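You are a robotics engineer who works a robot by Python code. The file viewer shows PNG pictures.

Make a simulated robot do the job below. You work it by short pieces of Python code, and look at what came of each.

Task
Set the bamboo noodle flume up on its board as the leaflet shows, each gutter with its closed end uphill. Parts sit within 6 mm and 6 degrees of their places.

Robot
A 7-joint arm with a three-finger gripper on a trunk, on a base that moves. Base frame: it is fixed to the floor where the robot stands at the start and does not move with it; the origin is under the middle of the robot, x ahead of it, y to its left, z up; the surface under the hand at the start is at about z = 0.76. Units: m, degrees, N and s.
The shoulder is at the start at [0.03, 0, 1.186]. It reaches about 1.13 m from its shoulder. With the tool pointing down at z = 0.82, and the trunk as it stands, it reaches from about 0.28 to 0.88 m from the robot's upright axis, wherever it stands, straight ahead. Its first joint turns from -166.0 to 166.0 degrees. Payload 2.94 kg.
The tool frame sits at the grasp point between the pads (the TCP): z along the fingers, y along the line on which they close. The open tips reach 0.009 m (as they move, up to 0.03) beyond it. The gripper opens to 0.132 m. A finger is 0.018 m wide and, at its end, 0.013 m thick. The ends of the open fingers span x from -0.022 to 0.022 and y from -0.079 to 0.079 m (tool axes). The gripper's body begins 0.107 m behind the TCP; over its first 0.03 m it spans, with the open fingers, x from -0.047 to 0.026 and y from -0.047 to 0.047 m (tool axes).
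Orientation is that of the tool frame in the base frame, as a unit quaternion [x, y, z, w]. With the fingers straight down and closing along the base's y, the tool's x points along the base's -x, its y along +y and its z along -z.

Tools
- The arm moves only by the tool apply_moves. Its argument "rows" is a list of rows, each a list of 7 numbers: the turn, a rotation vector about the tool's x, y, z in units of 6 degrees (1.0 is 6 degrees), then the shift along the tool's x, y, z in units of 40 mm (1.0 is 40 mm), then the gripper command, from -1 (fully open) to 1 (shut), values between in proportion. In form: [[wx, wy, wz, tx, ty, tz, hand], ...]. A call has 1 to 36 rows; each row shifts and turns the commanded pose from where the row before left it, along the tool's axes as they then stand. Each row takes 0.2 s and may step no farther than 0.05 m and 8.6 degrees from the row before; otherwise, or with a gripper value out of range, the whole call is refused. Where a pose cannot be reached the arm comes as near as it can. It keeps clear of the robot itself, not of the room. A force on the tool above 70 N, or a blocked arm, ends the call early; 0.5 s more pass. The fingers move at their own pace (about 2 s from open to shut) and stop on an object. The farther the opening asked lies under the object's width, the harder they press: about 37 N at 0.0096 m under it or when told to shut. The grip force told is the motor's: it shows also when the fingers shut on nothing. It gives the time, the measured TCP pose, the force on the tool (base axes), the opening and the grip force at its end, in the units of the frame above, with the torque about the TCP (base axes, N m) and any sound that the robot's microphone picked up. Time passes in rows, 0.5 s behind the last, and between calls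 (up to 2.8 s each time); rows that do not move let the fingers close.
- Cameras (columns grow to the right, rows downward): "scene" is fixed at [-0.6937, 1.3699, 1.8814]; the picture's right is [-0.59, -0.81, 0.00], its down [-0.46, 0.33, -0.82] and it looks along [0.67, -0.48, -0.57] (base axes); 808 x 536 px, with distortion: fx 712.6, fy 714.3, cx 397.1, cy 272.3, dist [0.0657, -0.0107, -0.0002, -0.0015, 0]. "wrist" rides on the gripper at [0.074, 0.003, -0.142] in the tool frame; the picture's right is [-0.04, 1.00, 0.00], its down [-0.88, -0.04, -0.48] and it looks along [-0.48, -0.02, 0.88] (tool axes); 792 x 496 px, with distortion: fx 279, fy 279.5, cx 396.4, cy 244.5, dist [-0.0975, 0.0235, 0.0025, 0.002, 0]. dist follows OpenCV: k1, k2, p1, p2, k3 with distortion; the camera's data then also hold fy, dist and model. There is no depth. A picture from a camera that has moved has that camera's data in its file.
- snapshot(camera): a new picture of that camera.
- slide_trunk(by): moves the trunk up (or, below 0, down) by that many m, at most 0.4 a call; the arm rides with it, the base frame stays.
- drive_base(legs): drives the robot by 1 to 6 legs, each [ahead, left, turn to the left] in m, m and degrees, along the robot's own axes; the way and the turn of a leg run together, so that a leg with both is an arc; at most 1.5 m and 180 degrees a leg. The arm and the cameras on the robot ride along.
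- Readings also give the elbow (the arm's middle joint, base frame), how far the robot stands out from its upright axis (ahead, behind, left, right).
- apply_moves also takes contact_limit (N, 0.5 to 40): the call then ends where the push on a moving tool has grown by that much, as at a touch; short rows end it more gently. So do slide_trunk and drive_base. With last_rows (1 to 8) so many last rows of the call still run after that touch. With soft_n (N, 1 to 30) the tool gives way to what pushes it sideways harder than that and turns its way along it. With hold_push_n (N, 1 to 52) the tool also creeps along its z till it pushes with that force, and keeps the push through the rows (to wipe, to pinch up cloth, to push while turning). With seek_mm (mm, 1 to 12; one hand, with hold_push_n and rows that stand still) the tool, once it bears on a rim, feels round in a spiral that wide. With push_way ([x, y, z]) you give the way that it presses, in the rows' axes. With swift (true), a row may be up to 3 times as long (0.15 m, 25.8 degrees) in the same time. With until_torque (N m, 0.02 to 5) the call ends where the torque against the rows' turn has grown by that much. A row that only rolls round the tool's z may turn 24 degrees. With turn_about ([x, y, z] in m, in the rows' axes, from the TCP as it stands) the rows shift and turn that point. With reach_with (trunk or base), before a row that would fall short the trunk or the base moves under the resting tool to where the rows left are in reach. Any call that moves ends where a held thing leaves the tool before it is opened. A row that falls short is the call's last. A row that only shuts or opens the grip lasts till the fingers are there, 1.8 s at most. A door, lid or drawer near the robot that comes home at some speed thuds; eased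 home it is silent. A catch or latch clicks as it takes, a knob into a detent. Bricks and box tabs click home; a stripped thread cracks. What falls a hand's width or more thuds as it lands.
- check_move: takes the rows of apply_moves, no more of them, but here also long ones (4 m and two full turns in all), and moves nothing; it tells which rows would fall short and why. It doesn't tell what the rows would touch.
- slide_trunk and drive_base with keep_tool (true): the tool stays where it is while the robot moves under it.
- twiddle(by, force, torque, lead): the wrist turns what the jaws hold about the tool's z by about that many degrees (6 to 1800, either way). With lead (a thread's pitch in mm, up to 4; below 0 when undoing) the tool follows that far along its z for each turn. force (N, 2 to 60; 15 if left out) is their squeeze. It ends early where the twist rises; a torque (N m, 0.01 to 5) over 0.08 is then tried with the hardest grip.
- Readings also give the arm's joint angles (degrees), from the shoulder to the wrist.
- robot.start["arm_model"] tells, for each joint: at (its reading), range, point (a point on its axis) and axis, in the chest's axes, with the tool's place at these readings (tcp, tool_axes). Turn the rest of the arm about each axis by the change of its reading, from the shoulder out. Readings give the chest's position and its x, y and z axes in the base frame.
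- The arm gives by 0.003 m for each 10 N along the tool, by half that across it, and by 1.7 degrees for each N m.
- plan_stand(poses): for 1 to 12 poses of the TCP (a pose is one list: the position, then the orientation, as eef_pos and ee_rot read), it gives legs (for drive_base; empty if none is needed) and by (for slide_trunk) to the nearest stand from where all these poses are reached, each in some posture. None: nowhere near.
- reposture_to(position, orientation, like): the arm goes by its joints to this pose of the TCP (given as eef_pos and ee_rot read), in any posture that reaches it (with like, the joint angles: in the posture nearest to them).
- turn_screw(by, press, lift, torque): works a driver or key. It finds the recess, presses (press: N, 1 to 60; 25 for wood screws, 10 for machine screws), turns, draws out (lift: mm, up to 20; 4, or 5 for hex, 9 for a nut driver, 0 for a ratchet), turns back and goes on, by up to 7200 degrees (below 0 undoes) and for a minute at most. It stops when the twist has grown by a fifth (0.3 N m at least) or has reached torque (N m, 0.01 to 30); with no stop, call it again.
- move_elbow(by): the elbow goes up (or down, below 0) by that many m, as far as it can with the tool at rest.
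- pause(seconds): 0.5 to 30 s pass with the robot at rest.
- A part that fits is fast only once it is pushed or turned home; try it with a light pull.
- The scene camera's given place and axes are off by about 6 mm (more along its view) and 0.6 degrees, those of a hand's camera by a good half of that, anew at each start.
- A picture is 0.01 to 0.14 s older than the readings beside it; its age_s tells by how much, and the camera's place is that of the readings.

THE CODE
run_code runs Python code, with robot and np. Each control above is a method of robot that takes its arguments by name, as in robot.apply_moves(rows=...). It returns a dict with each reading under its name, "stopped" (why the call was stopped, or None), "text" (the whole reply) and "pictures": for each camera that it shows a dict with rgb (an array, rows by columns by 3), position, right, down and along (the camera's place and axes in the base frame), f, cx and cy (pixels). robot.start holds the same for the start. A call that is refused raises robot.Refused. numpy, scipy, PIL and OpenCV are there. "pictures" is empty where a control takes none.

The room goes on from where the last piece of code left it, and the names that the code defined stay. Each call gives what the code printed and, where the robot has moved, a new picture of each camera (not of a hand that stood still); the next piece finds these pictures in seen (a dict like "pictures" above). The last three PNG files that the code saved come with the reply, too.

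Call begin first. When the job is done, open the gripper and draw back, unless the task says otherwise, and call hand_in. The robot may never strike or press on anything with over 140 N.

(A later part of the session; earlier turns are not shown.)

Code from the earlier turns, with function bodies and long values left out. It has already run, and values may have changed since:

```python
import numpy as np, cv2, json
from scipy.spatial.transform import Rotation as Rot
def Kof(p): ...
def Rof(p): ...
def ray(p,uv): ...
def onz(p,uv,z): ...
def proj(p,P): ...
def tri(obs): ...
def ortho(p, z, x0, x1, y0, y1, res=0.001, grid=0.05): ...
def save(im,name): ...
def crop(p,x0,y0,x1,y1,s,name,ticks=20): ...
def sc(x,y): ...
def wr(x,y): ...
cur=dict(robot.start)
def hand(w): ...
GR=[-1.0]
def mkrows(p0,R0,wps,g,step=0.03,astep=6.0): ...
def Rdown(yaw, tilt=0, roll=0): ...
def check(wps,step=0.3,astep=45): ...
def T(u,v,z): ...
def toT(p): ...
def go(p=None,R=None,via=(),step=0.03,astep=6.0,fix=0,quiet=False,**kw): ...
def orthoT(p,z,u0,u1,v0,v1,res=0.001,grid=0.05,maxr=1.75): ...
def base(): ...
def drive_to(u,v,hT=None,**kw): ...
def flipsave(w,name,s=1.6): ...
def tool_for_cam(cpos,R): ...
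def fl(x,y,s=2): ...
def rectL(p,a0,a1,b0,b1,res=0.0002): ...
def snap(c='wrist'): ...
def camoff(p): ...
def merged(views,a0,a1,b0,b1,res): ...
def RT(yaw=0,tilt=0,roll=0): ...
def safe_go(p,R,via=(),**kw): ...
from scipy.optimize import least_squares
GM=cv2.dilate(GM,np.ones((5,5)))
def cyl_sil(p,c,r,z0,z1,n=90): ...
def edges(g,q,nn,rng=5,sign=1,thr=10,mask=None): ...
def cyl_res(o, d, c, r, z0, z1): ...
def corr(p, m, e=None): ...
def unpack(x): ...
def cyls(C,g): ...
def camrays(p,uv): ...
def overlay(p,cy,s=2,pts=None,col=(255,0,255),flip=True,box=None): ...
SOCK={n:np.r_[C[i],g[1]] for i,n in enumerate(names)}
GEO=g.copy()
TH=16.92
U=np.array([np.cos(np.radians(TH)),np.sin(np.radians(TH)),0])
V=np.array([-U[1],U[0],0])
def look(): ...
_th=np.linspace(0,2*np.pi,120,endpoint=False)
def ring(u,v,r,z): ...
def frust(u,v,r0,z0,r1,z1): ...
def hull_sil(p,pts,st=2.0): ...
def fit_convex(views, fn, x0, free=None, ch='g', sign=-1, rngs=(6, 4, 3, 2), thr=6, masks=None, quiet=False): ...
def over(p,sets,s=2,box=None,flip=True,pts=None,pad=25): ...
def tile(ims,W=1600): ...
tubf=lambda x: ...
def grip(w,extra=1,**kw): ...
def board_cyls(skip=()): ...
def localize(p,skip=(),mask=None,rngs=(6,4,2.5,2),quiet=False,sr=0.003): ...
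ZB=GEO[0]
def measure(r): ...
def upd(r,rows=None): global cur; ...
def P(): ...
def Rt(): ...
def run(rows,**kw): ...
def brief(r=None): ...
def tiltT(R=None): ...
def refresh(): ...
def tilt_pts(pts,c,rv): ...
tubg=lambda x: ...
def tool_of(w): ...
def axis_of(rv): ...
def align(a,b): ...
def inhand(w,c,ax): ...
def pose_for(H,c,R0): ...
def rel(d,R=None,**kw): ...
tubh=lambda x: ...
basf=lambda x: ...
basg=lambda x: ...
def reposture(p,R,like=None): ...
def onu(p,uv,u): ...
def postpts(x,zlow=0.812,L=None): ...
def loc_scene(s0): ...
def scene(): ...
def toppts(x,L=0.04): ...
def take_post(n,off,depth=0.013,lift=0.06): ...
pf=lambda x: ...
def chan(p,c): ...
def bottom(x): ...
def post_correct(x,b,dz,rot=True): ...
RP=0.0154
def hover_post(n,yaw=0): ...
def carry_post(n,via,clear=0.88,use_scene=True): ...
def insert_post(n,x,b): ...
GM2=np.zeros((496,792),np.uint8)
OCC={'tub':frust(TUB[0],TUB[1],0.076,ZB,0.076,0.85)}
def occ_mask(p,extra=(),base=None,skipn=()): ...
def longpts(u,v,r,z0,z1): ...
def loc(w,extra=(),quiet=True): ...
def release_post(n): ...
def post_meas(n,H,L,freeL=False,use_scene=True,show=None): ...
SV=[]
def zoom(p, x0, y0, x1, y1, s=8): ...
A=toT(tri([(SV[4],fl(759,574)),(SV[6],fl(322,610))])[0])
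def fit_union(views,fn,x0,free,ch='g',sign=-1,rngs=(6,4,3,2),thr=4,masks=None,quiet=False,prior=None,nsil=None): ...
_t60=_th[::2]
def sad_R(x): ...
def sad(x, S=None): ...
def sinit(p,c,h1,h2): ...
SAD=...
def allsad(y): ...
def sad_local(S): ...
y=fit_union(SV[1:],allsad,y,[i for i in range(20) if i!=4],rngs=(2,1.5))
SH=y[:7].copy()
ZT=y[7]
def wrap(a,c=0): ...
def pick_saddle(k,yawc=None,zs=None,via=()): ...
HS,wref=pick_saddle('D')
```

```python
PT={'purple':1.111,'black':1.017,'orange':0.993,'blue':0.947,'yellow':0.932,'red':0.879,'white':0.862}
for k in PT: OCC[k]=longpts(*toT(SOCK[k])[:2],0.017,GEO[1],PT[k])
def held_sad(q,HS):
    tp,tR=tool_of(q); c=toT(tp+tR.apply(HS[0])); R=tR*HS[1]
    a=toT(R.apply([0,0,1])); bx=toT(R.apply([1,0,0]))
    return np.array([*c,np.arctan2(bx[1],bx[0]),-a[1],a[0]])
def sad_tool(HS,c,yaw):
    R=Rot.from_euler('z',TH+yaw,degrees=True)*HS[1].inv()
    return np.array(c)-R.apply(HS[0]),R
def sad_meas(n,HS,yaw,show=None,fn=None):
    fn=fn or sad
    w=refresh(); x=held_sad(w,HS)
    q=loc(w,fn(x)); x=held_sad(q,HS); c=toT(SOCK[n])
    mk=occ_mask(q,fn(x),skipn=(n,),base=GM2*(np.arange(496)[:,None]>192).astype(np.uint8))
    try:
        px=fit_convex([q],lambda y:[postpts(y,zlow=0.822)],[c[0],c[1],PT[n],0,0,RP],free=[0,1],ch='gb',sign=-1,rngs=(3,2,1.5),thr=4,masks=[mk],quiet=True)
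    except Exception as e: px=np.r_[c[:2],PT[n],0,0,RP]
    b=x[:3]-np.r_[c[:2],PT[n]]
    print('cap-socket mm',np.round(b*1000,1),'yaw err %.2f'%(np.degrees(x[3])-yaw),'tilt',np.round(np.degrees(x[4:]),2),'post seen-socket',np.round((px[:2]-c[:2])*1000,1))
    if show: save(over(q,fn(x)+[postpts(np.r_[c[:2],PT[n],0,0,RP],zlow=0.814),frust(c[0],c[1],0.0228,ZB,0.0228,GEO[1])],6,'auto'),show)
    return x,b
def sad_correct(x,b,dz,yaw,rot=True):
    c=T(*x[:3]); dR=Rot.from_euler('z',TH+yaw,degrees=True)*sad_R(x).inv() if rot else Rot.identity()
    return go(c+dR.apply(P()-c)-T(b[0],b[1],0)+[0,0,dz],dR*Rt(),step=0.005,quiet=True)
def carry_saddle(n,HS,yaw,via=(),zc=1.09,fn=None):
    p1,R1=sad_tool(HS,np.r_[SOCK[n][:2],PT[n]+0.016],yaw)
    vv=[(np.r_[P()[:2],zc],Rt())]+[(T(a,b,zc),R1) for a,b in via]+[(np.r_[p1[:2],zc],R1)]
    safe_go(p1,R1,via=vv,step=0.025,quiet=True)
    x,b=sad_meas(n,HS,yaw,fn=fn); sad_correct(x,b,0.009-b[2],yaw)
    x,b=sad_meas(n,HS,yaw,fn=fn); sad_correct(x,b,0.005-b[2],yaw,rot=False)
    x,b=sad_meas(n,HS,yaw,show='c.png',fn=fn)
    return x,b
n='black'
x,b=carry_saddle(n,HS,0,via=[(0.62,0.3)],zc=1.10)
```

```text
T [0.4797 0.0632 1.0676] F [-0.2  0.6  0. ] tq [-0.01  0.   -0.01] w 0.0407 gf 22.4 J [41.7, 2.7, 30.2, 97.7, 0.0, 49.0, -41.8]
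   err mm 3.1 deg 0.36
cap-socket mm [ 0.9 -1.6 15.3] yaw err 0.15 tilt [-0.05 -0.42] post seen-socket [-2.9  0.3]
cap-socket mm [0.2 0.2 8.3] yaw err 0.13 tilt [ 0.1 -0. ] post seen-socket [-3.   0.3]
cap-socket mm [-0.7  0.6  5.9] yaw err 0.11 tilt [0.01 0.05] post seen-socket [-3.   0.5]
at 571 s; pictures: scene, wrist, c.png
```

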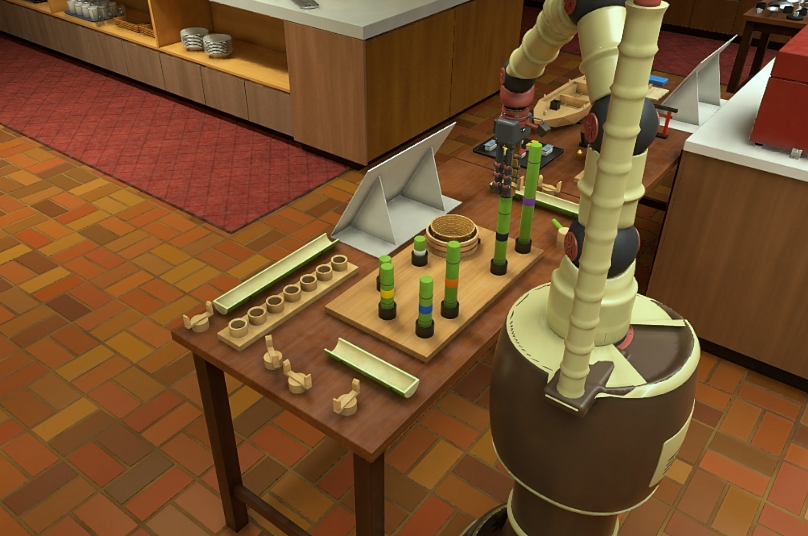

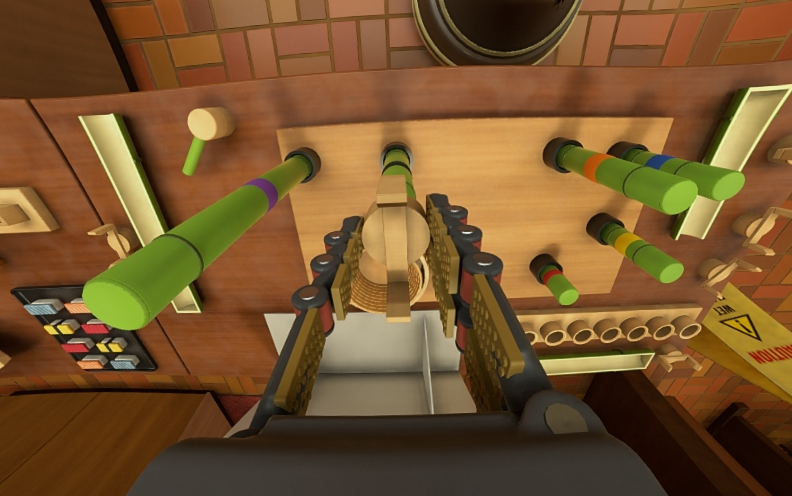

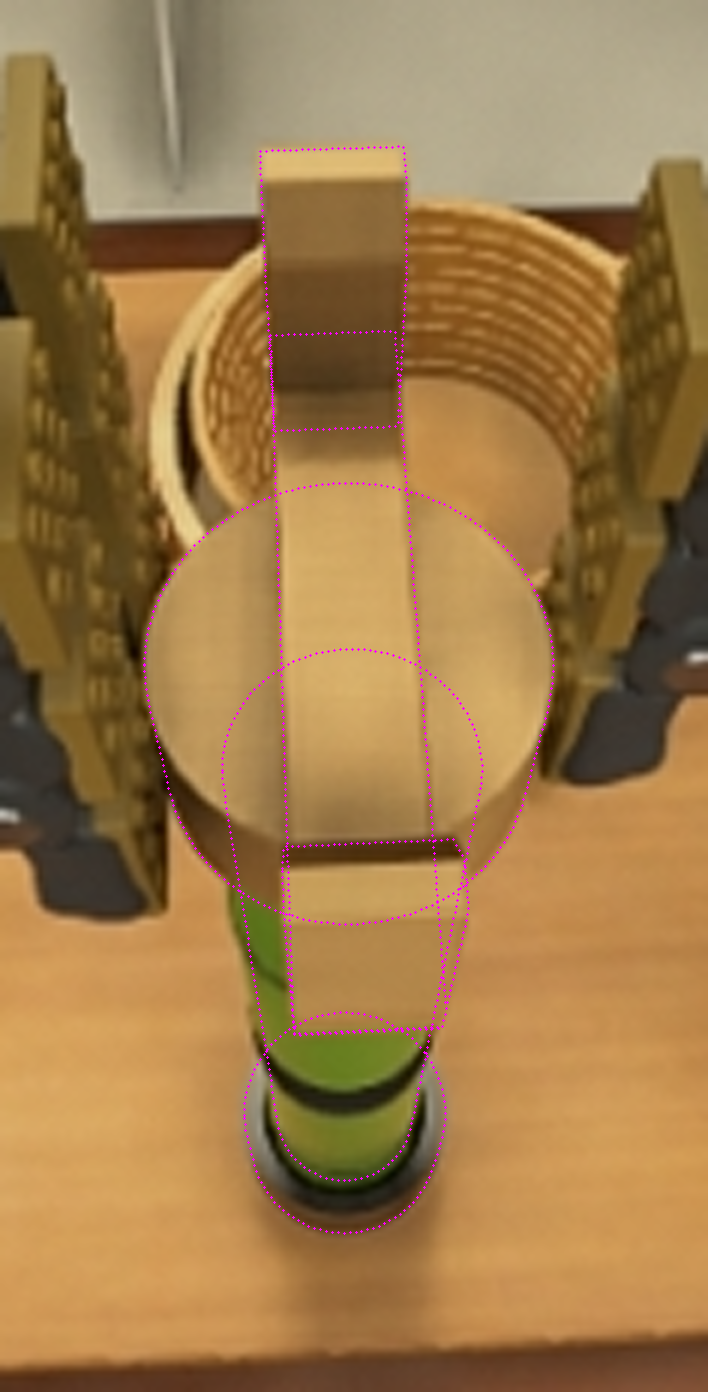

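```python
def seat_saddle(n,x,b,yaw,HS,fn=None,depth=0.024,lim=4):
    if np.linalg.norm(b[:2])>0.0005: sad_correct(x,b*0.7,0,yaw,rot=False)
    z0=P()[2]
    r=rel([0,0,-(b[2]+depth)],step=0.0015,contact_limit=lim)
    dn=z0-P()[2]; print('went down mm %.1f; cap over top %.1f'%(dn*1000,(dn-b[2])*1000))
    x2,b2=sad_meas(n,HS,yaw,show='c.png',fn=fn)
    return r,x2,b2
r,x,b=seat_saddle(n,x,b,0,HS)
```

```text
STOPPED stopped in row 20: the force on the tool changed by as much as was asked; the commanded pose now lies on the row's line, as far along as the tool got
T [0.4786 0.0653 1.0297] F [ 0.1  0.5 -0.2] tq [ 0.01 -0.01  0.01] w 0.0407 gf 22.7 J [41.6, 4.9, 32.3, 97.8, -0.3, 45.1, -41.4]
   err mm 2.3 deg 0.03
went down mm 27.6; cap over top 21.7
cap-socket mm [  0.8  -0.8 -23. ] yaw err 0.14 tilt [0.14 0.06] post seen-socket [-2.9 -0.2]
at 576 s; pictures: scene, wrist, c.png
```

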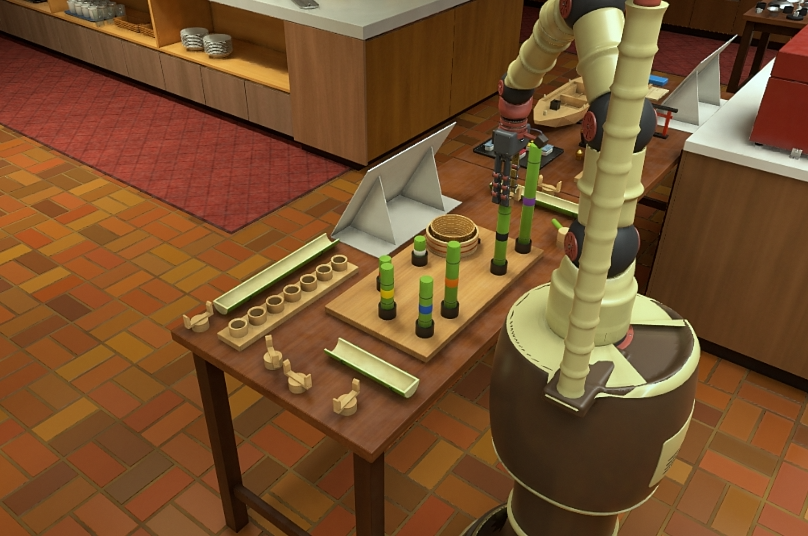

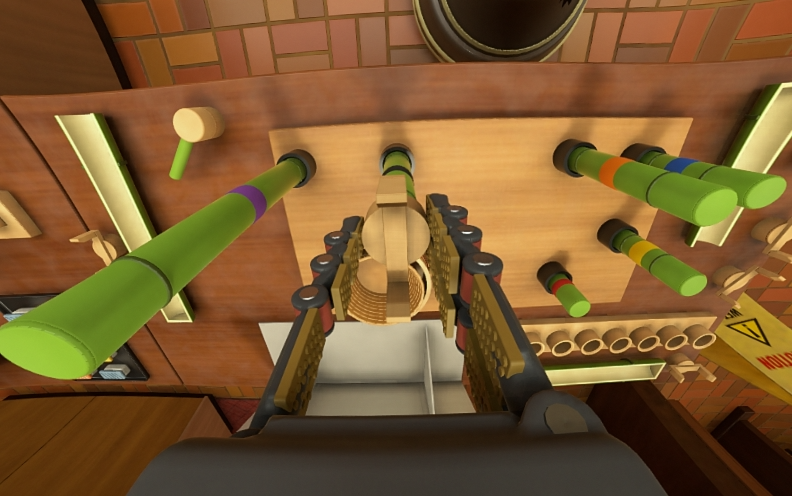

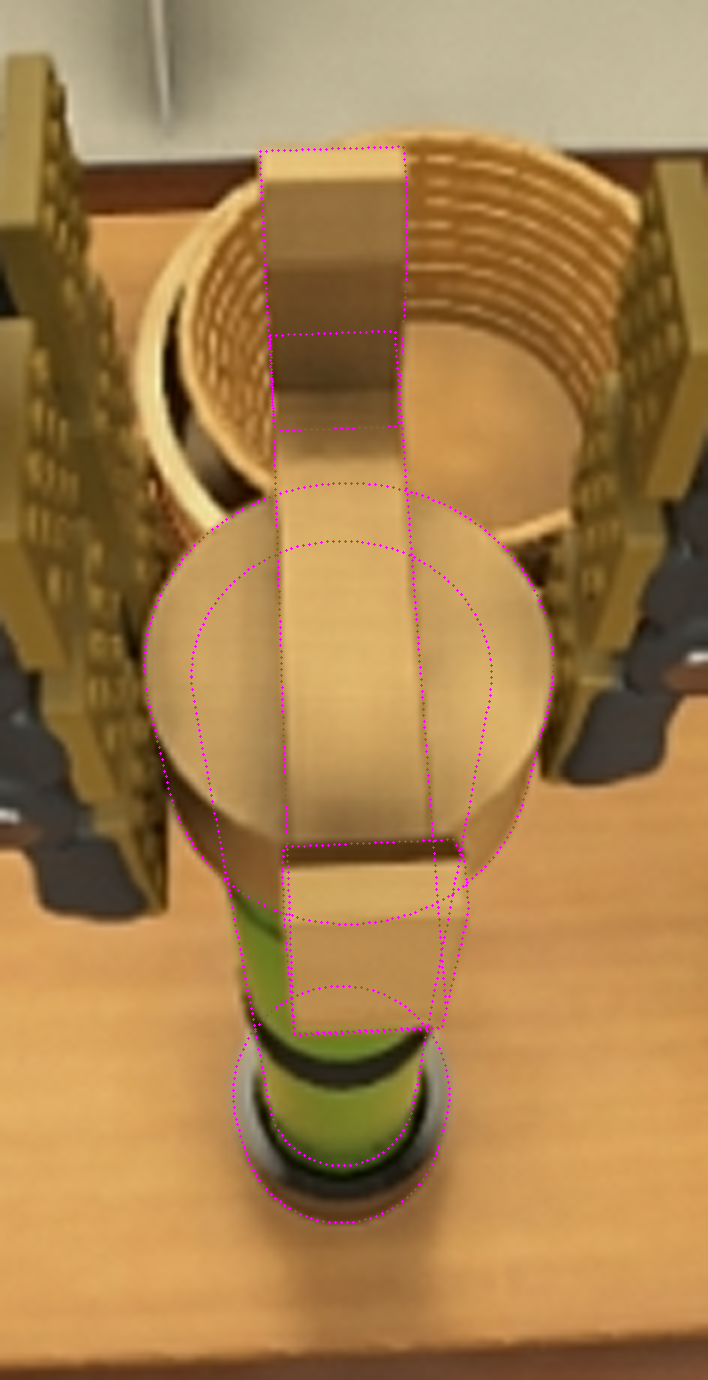

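```python
SEAT={}
def release_saddle(n,x,fn=None):
    fn=fn or sad
    grip(0.06,2)
    rel([0,0,0.02],step=0.005,quiet=True)
    w=refresh(); 
    rel([0,0,0.055],step=0.012,quiet=True)
    OCC['s'+n]=np.vstack(fn(x))
    q=loc(w)
    mk=np.zeros((496,792),np.uint8); mk[188:,:352]=1; mk[188:,440:]=1
    x2=fit_union([q],fn,x,[0,1,3],ch='g',sign=0,rngs=(2,1.5),masks=[mk],quiet=True,thr=3)
    print(n,'after release: off socket mm',np.round((x2[:2]-toT(SOCK[n])[:2])*1000,1),'yaw %.1f'%np.degrees(x2[3]),'z %.4f'%x2[2],'med %.2f'%fit_union.med)
    SEAT[n]=x2
    return over(q,fn(x2),5,'auto')
im=release_saddle(n,x)
HS,wref=pick_saddle('C',via=[(T(0.55,0.2,1.11),RT(0)),(T(0.68,0.6,1.05),RT(-30))],zs=0.95)
n='orange'
x,b=carry_saddle(n,HS,0,via=[(0.62,0.45)],zc=1.07)
save(im,'b.png')
```

```text
black after release: off socket mm [0.3 0.7] yaw 0.2 z 0.9940 med 0.22
T [0.7146 0.6916 0.8607] F [0.  0.7 0.3] tq [0.02 0.   0.03] w 0.0661 gf 0.1 J [-25.1, 38.1, 29.6, 69.6, -0.4, 42.3, 56.9]
   err mm 3.8 deg 0.26
[ 0.7114  0.6879  0.761  -0.553   0.      0.    ] n 229 med px 0.23
offset [-3.1 -2.7  0. ] dyaw -0.1
T [0.7086 0.6864 0.8387] F [0.7 0.3 0.1] tq [-0.01  0.02 -0.01] w 0.0661 gf 0.2 J [-24.7, 39.2, 30.5, 69.6, 0.3, 40.4, 56.0]
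   err mm 3.8 deg 0.15
T [0.709  0.6869 0.7959] F [ 0.5  0.3 -0.4] tq [ 0.02 -0.02 -0.01] w 0.0409 gf 22.0 J [-24.9, 43.1, 31.2, 67.6, -0.2, 37.8, 56.6]
[ 0.7093  0.6879  0.781  -0.5608  0.      0.    ] n 255 med px 0.13
[ 7.094e-01  6.879e-01  7.808e-01 -5.608e-01  0.000e+00 -4.000e-04] n 254 med px 0.13
inhand mm [ 0.1  0.5 35.3] 6dof diff mm [ 0.1 -0.  -0.2] deg [ 0.  0. -0.]
cap-socket mm [-1.3  0.7 15.4] yaw err -0.20 tilt [-0.    0.24] post seen-socket [-3.1  0.1]
cap-socket mm [ 0.7  0.5 10. ] yaw err 0.27 tilt [0.25 0.03] post seen-socket [-3.1  0.1]
cap-socket mm [ 0.3 -0.5  4.9] yaw err 0.30 tilt [ 0.23 -0.05] post seen-socket [-3.1  0.1]
at 603 s; pictures: scene, wrist, a.png, c.png, b.png
```

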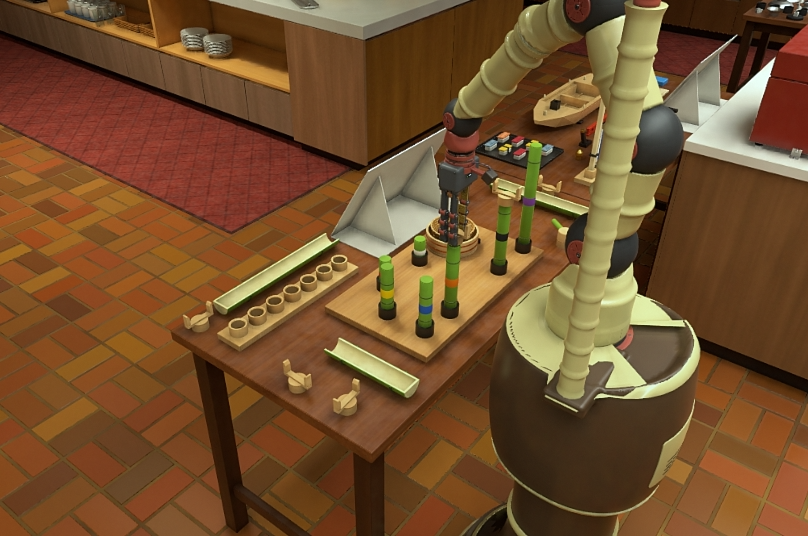

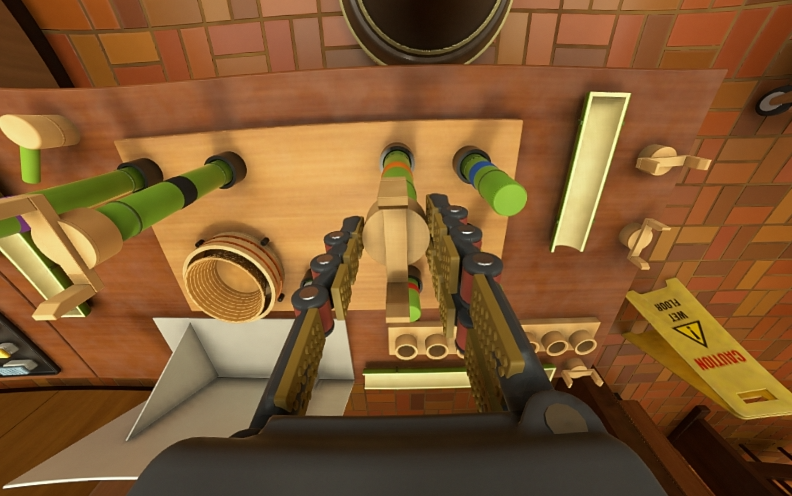

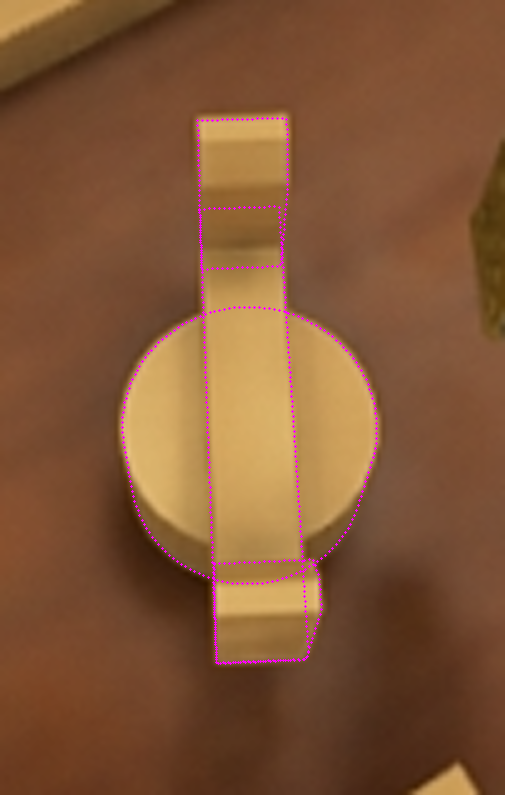

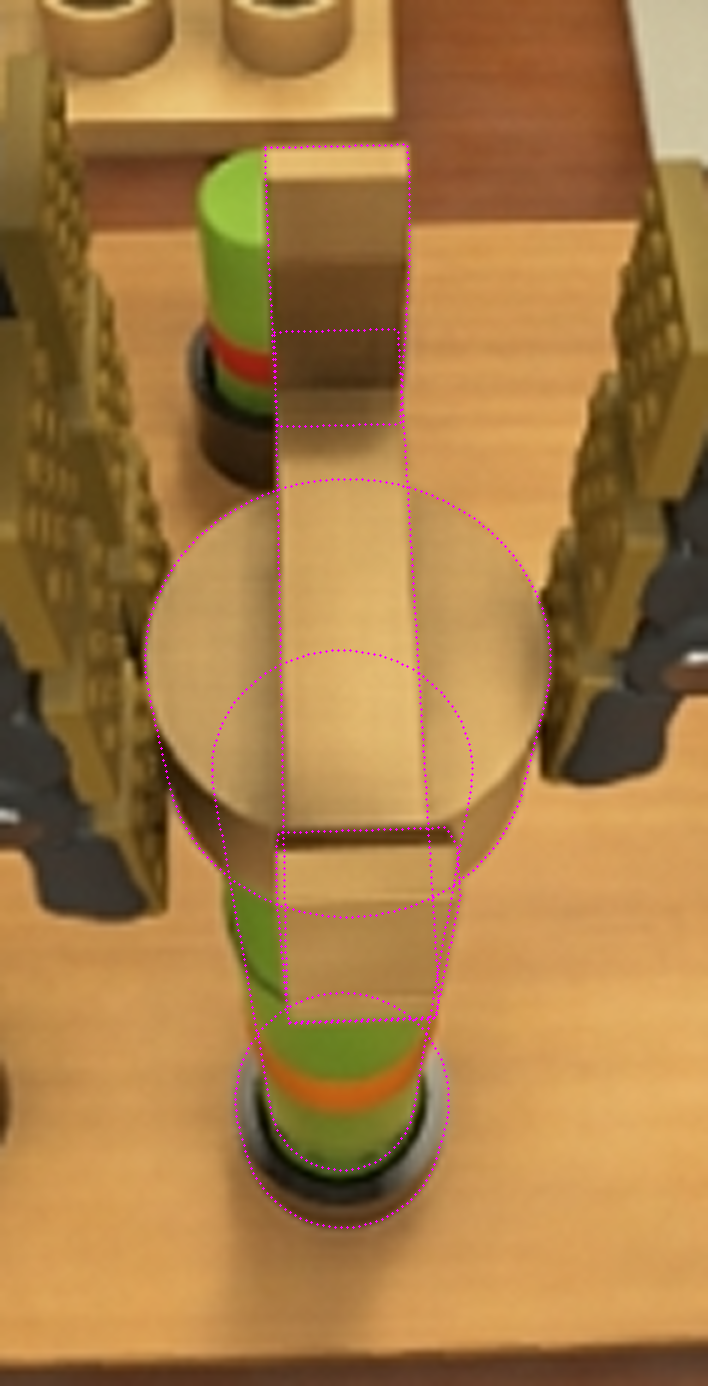

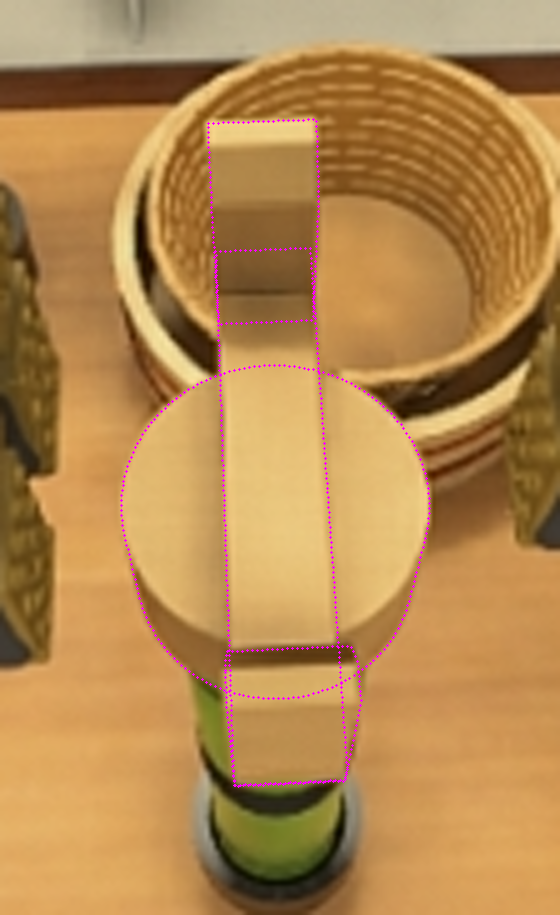

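```python
r,x,b=seat_saddle(n,x,b,0,HS,depth=0.027); assert r['stopped'] and b[2]<-0.017
im=release_saddle(n,x)
HS,wref=pick_saddle('A',yawc=-60,via=[(T(0.50,0.60,1.08),RT(-60))],zs=0.98)
n='blue'
x,b=carry_saddle(n,HS,-90,via=[],zc=1.03)
save(im,'b.png')
```

```text
STOPPED stopped in row 21: the force on the tool changed by as much as was asked; the commanded pose now lies on the row's line, as far along as the tool got
T [0.4772 0.3027 1.0047] F [-0.6  0.3  1.7] tq [-0.01 -0.03 -0.01] w 0.0409 gf 21.8 J [15.2, -8.7, 37.7, 114.5, 0.2, 36.1, -16.3]
   err mm 4.2 deg 0.05
went down mm 27.8; cap over top 22.9
cap-socket mm [  0.5  -1.1 -23.4] yaw err 0.28 tilt [ 0.22 -0.03] post seen-socket [-3.1 -0.5]
orange after release: off socket mm [-0.3  0.2] yaw 0.3 z 0.9696 med 0.22
T [0.4856 0.6949 0.8616] F [0.2 0.4 0.4] tq [0.01 0.03 0.01] w 0.0659 gf 0.0 J [-37.0, 14.4, 42.7, 97.9, -0.6, 24.5, 123.2]
   err mm 3.8 deg 0.37
[ 0.4827  0.6964  0.761  -1.5044  0.      0.    ] n 229 med px 0.15
offset [-3.2  0.2  0. ] dyaw -0.3
T [0.4793 0.6956 0.7954] F [-0.9  0.3  0.1] tq [-0.04  0.02 -0.01] w 0.0408 gf 22.5 J [-37.2, 21.1, 45.7, 94.4, 0.6, 18.7, 122.8]
[ 0.48    0.6952  0.7807 -1.5103  0.      0.    ] n 264 med px 0.21
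[ 0.4801  0.6955  0.7813 -1.5087 -0.0016 -0.0041] n 268 med px 0.14
inhand mm [-0.3  0.3 35.1] 6dof diff mm [0.1 0.2 0.6] deg [ 0.1 -0.1 -0.2]
cap-socket mm [ 1.2 -1.5 15.4] yaw err 0.38 tilt [-0.21 -0.11] post seen-socket [-0.   3.2]
cap-socket mm [-0.1 -0.3  9.4] yaw err -0.16 tilt [0.16 0.28] post seen-socket [-0.   3.1]
cap-socket mm [-0.3  0.4  4.4] yaw err -0.12 tilt [0.13 0.38] post seen-socket [-0.2  3.1]
at 632 s; pictures: scene, wrist, a.png, c.png, b.png
```

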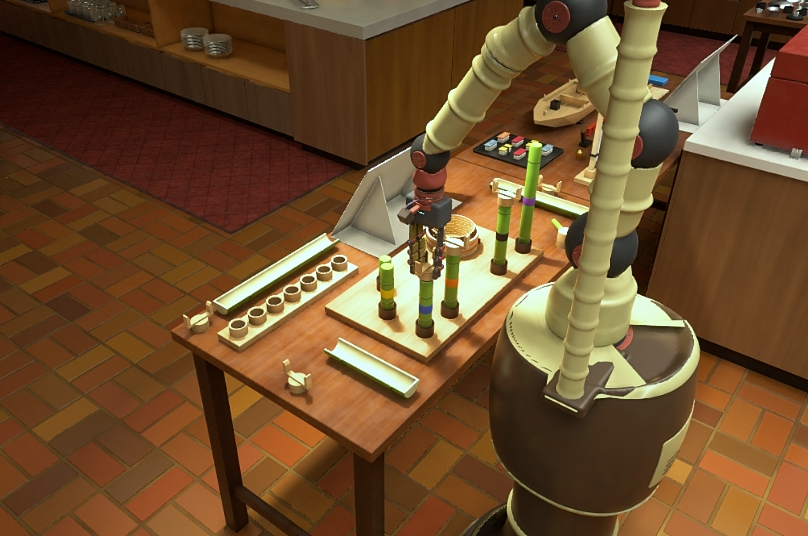

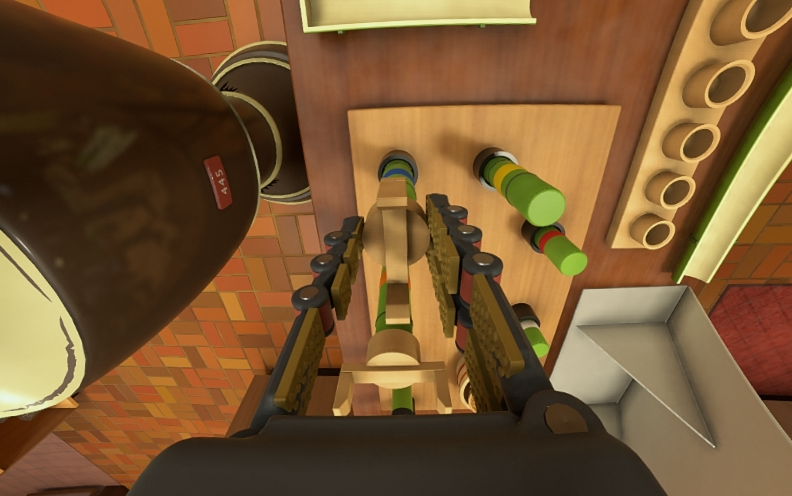

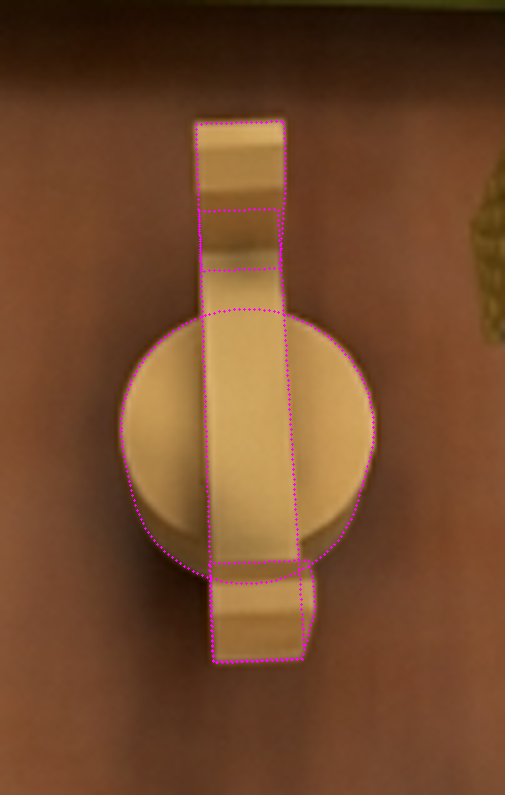

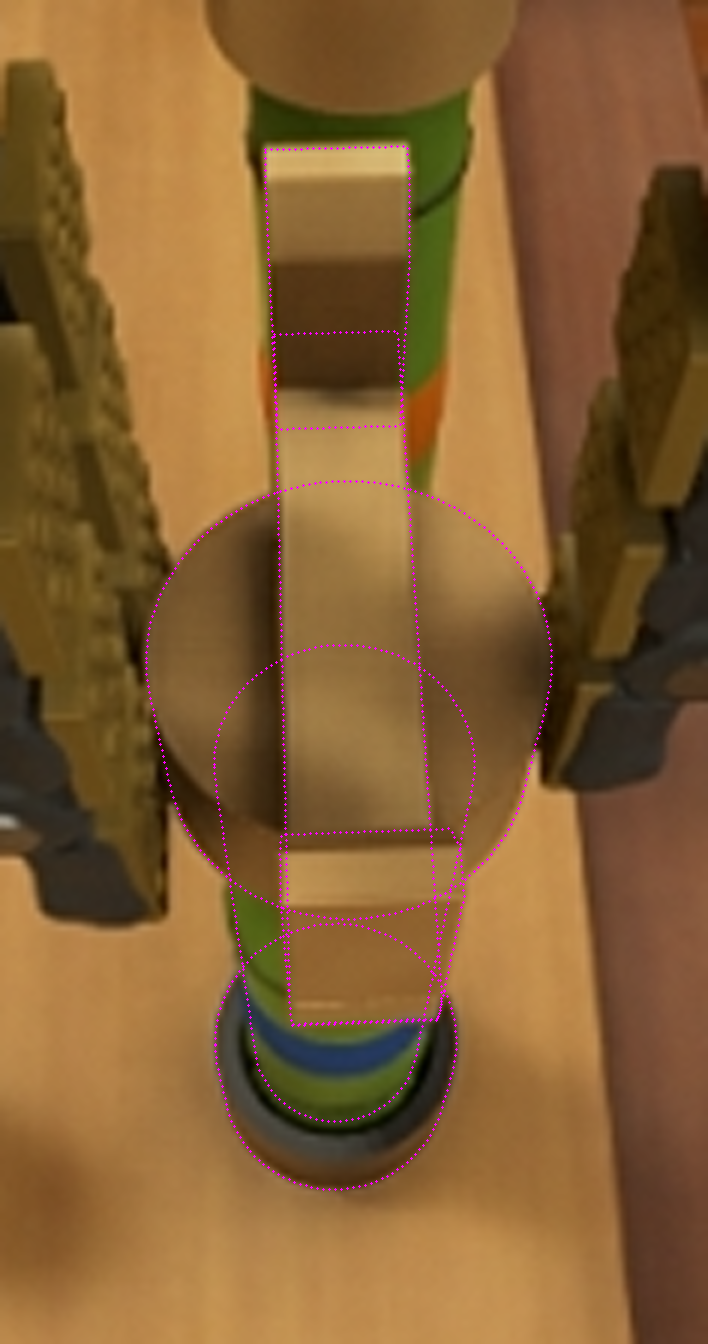

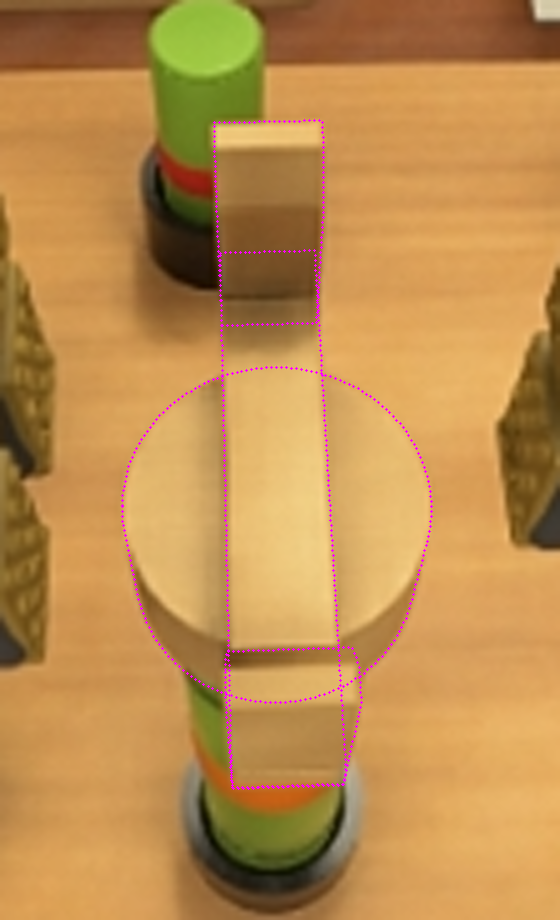

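```python
r,x,b=seat_saddle(n,x,b,-90,HS,depth=0.027); assert r['stopped'] and b[2]<-0.017
im=release_saddle(n,x)
HS,wref=pick_saddle('B',yawc=-30,via=[(T(0.55,0.60,1.04),RT(-60))],zs=0.96)
n='yellow'
x,b=carry_saddle(n,HS,-90,via=[(0.61,0.55)],zc=1.02)
save(im,'b.png')
```

```text
STOPPED stopped in row 21: the force on the tool changed by as much as was asked; the commanded pose now lies on the row's line, as far along as the tool got
T [0.4831 0.407  0.9577] F [-0.3 -0.1  1.5] tq [-0.03 -0.    0.01] w 0.0408 gf 21.5 J [-0.1, -5.0, 40.8, 114.6, 0.2, 29.9, 89.6]
   err mm 2.4 deg 0.07
went down mm 29.3; cap over top 25.0
cap-socket mm [  0.4   1.6 -24.6] yaw err -0.12 tilt [-0.06  0.37] post seen-socket [0.2 3.4]
blue after release: off socket mm [0.1 1. ] yaw -90.0 z 0.9224 med 0.29
[ 0.6128  0.71    0.761  -0.068   0.      0.    ] n 230 med px 0.18
offset [-1.2 -1.2  0. ] dyaw -0.1
T [0.6128 0.7108 0.7954] F [ 0.4 -0.2  0.1] tq [-0.    0.03  0.01] w 0.0408 gf 21.1 J [-30.7, 34.1, 37.1, 78.9, 0.5, 29.6, 33.6]
[ 0.6127  0.7107  0.7817 -0.0681  0.      0.    ] n 243 med px 0.26
[ 0.6125  0.711   0.7822 -0.0698  0.0082 -0.0027] n 243 med px 0.13
inhand mm [-0.3  0.2 34.4] 6dof diff mm [-0.2  0.3  0.6] deg [-0.1  0.5 -0.2]
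cap-socket mm [-0.2 -0.9 13.9] yaw err -0.07 tilt [-0.22 -0.46] post seen-socket [0.  3.2]
cap-socket mm [-0.5  0.9 10.1] yaw err -0.10 tilt [ 0.14 -0.15] post seen-socket [0.1 3.4]
cap-socket mm [-0.8 -0.   5.1] yaw err -0.05 tilt [ 0.08 -0.14] post seen-socket [0.1 3.5]
at 661 s; pictures: scene, wrist, a.png, c.png, b.png
```

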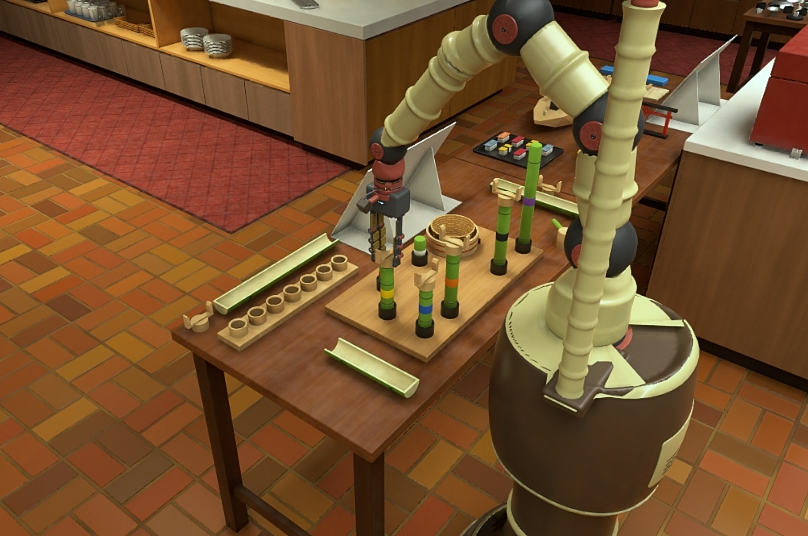

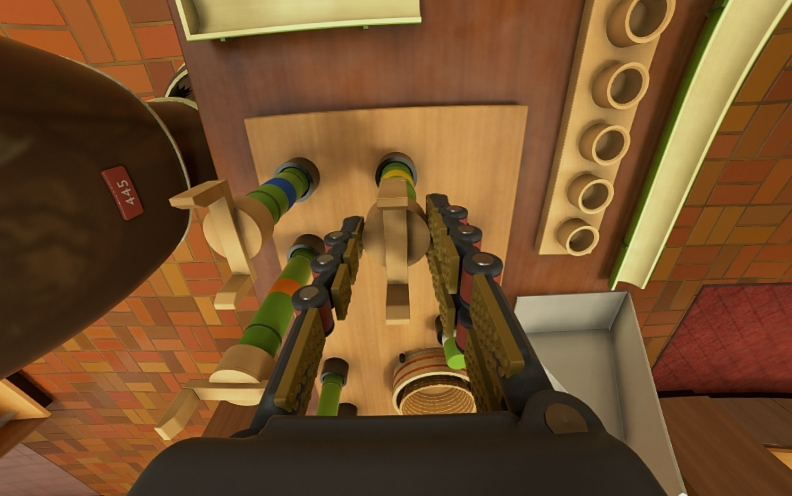

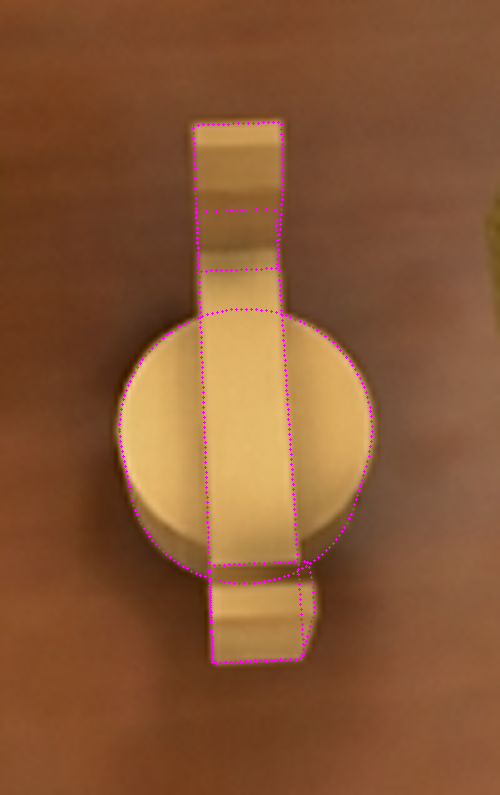

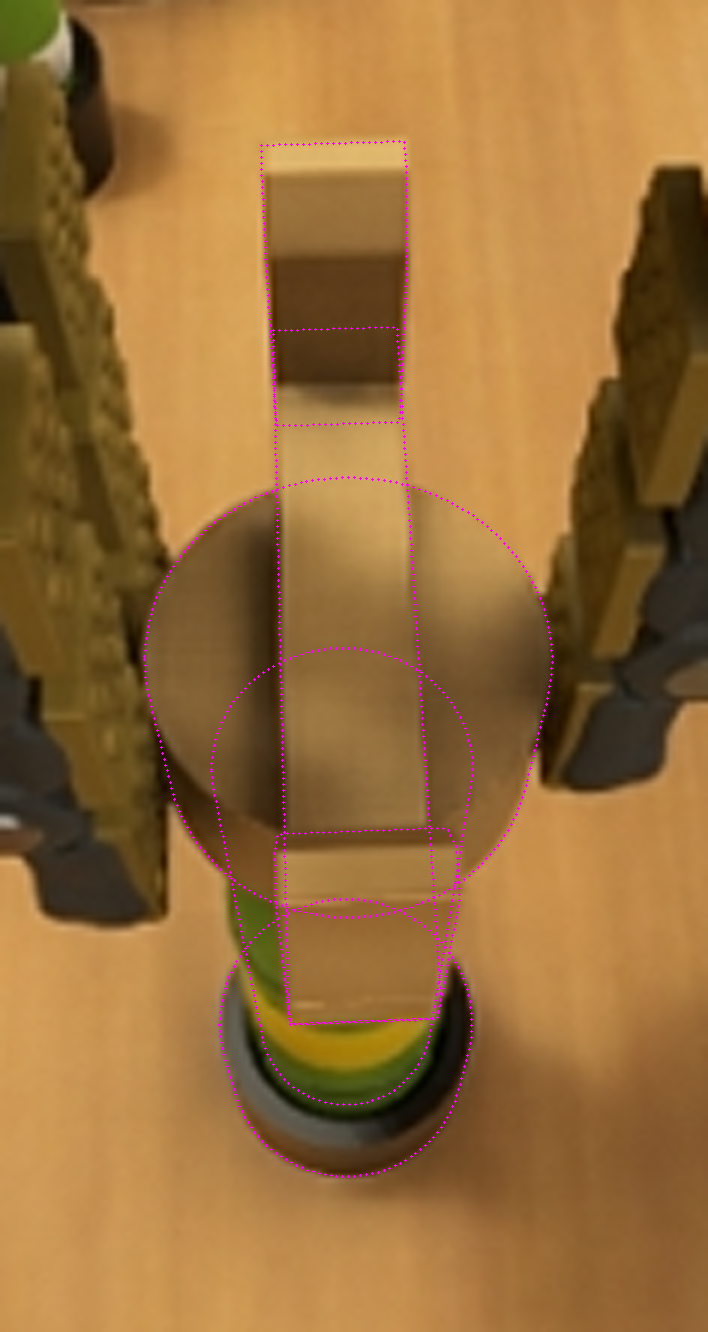

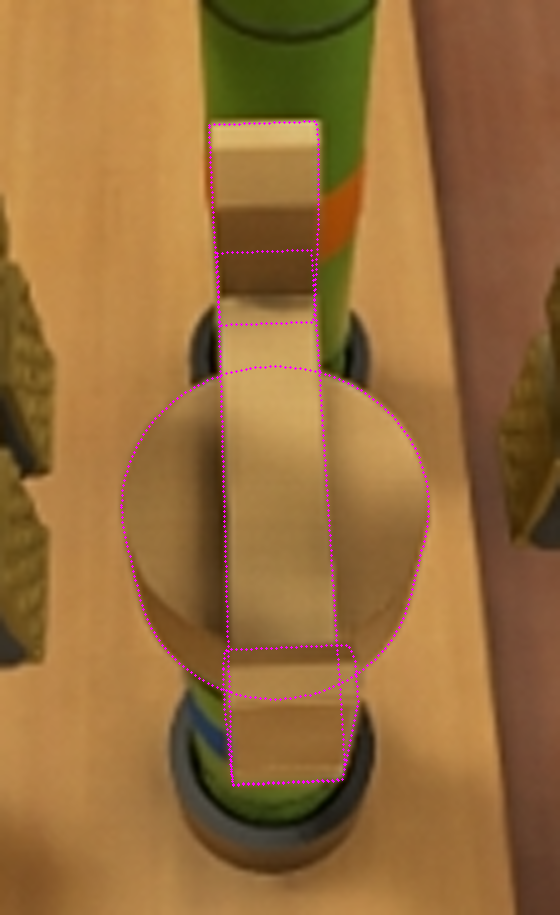

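```python
r,x,b=seat_saddle(n,x,b,-90,HS,depth=0.027); assert r['stopped'] and b[2]<-0.017
im=release_saddle(n,x); save(im,'b.png')
safe_go(T(0.52,0.50,1.20),RT(0),via=[(np.r_[P()[:2],1.10],Rt())],quiet=True)
def drive_to(u,v,hT=None,**kw):
    p,h=base()
    d=T(u,v,0)-p
    dl=Rot.from_euler('z',-h,degrees=True).apply(d)
    legs=[]
    if np.linalg.norm(dl)>0.003: legs.append([float(dl[0]),float(dl[1]),0])
    if hT is not None:
        dh=(hT+TH-h+180)%360-180
        if abs(dh)>1.0: legs.append([0,0,float(dh)])
    r=upd(robot.drive_base(legs=legs,**kw))
    p,h=base(); print('base T',np.round(toT(p),3),'hT',round(h-TH,1),'stop',r['stopped'])
    assert not r['stopped']
    return r
drive_to(0.03,1.11)
drive_to(0.72,1.11,-90)
print(cur['stands out']); brief()
```

```text
STOPPED stopped in row 21: the force on the tool changed by as much as was asked; the commanded pose now lies on the row's line, as far along as the tool got
T [0.5968 0.404  0.9435] F [-0.3  0.5  2. ] tq [ 0.03  0.07 -0.03] w 0.0408 gf 22.0 J [0.2, 9.0, 37.4, 99.0, 0.6, 34.1, 88.9]
   err mm 3.7 deg 0.04
went down mm 28.6; cap over top 23.5
cap-socket mm [  0.4  -0.5 -22.6] yaw err -0.13 tilt [ 0.17 -0.11] post seen-socket [0. 0.]
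yellow after release: off socket mm [0.7 0.5] yaw -90.0 z 0.9094 med 0.27
base T [0.035 1.112 0.   ] hT -0.5 stop None
base T [0.744 1.102 0.   ] hT -89.4 stop None
[0.511, 0.297, 0.298, 0.27]
T [0.844  0.6524 1.2009] F [-0.3  0.1 -0.1] tq [ 0.02  0.   -0.01] w 0.0601 gf 0.1 J [-12.3, -11.5, 23.6, 104.0, 0.3, 63.9, 11.9]
at 688 s; pictures: scene, wrist, c.png, b.png
```

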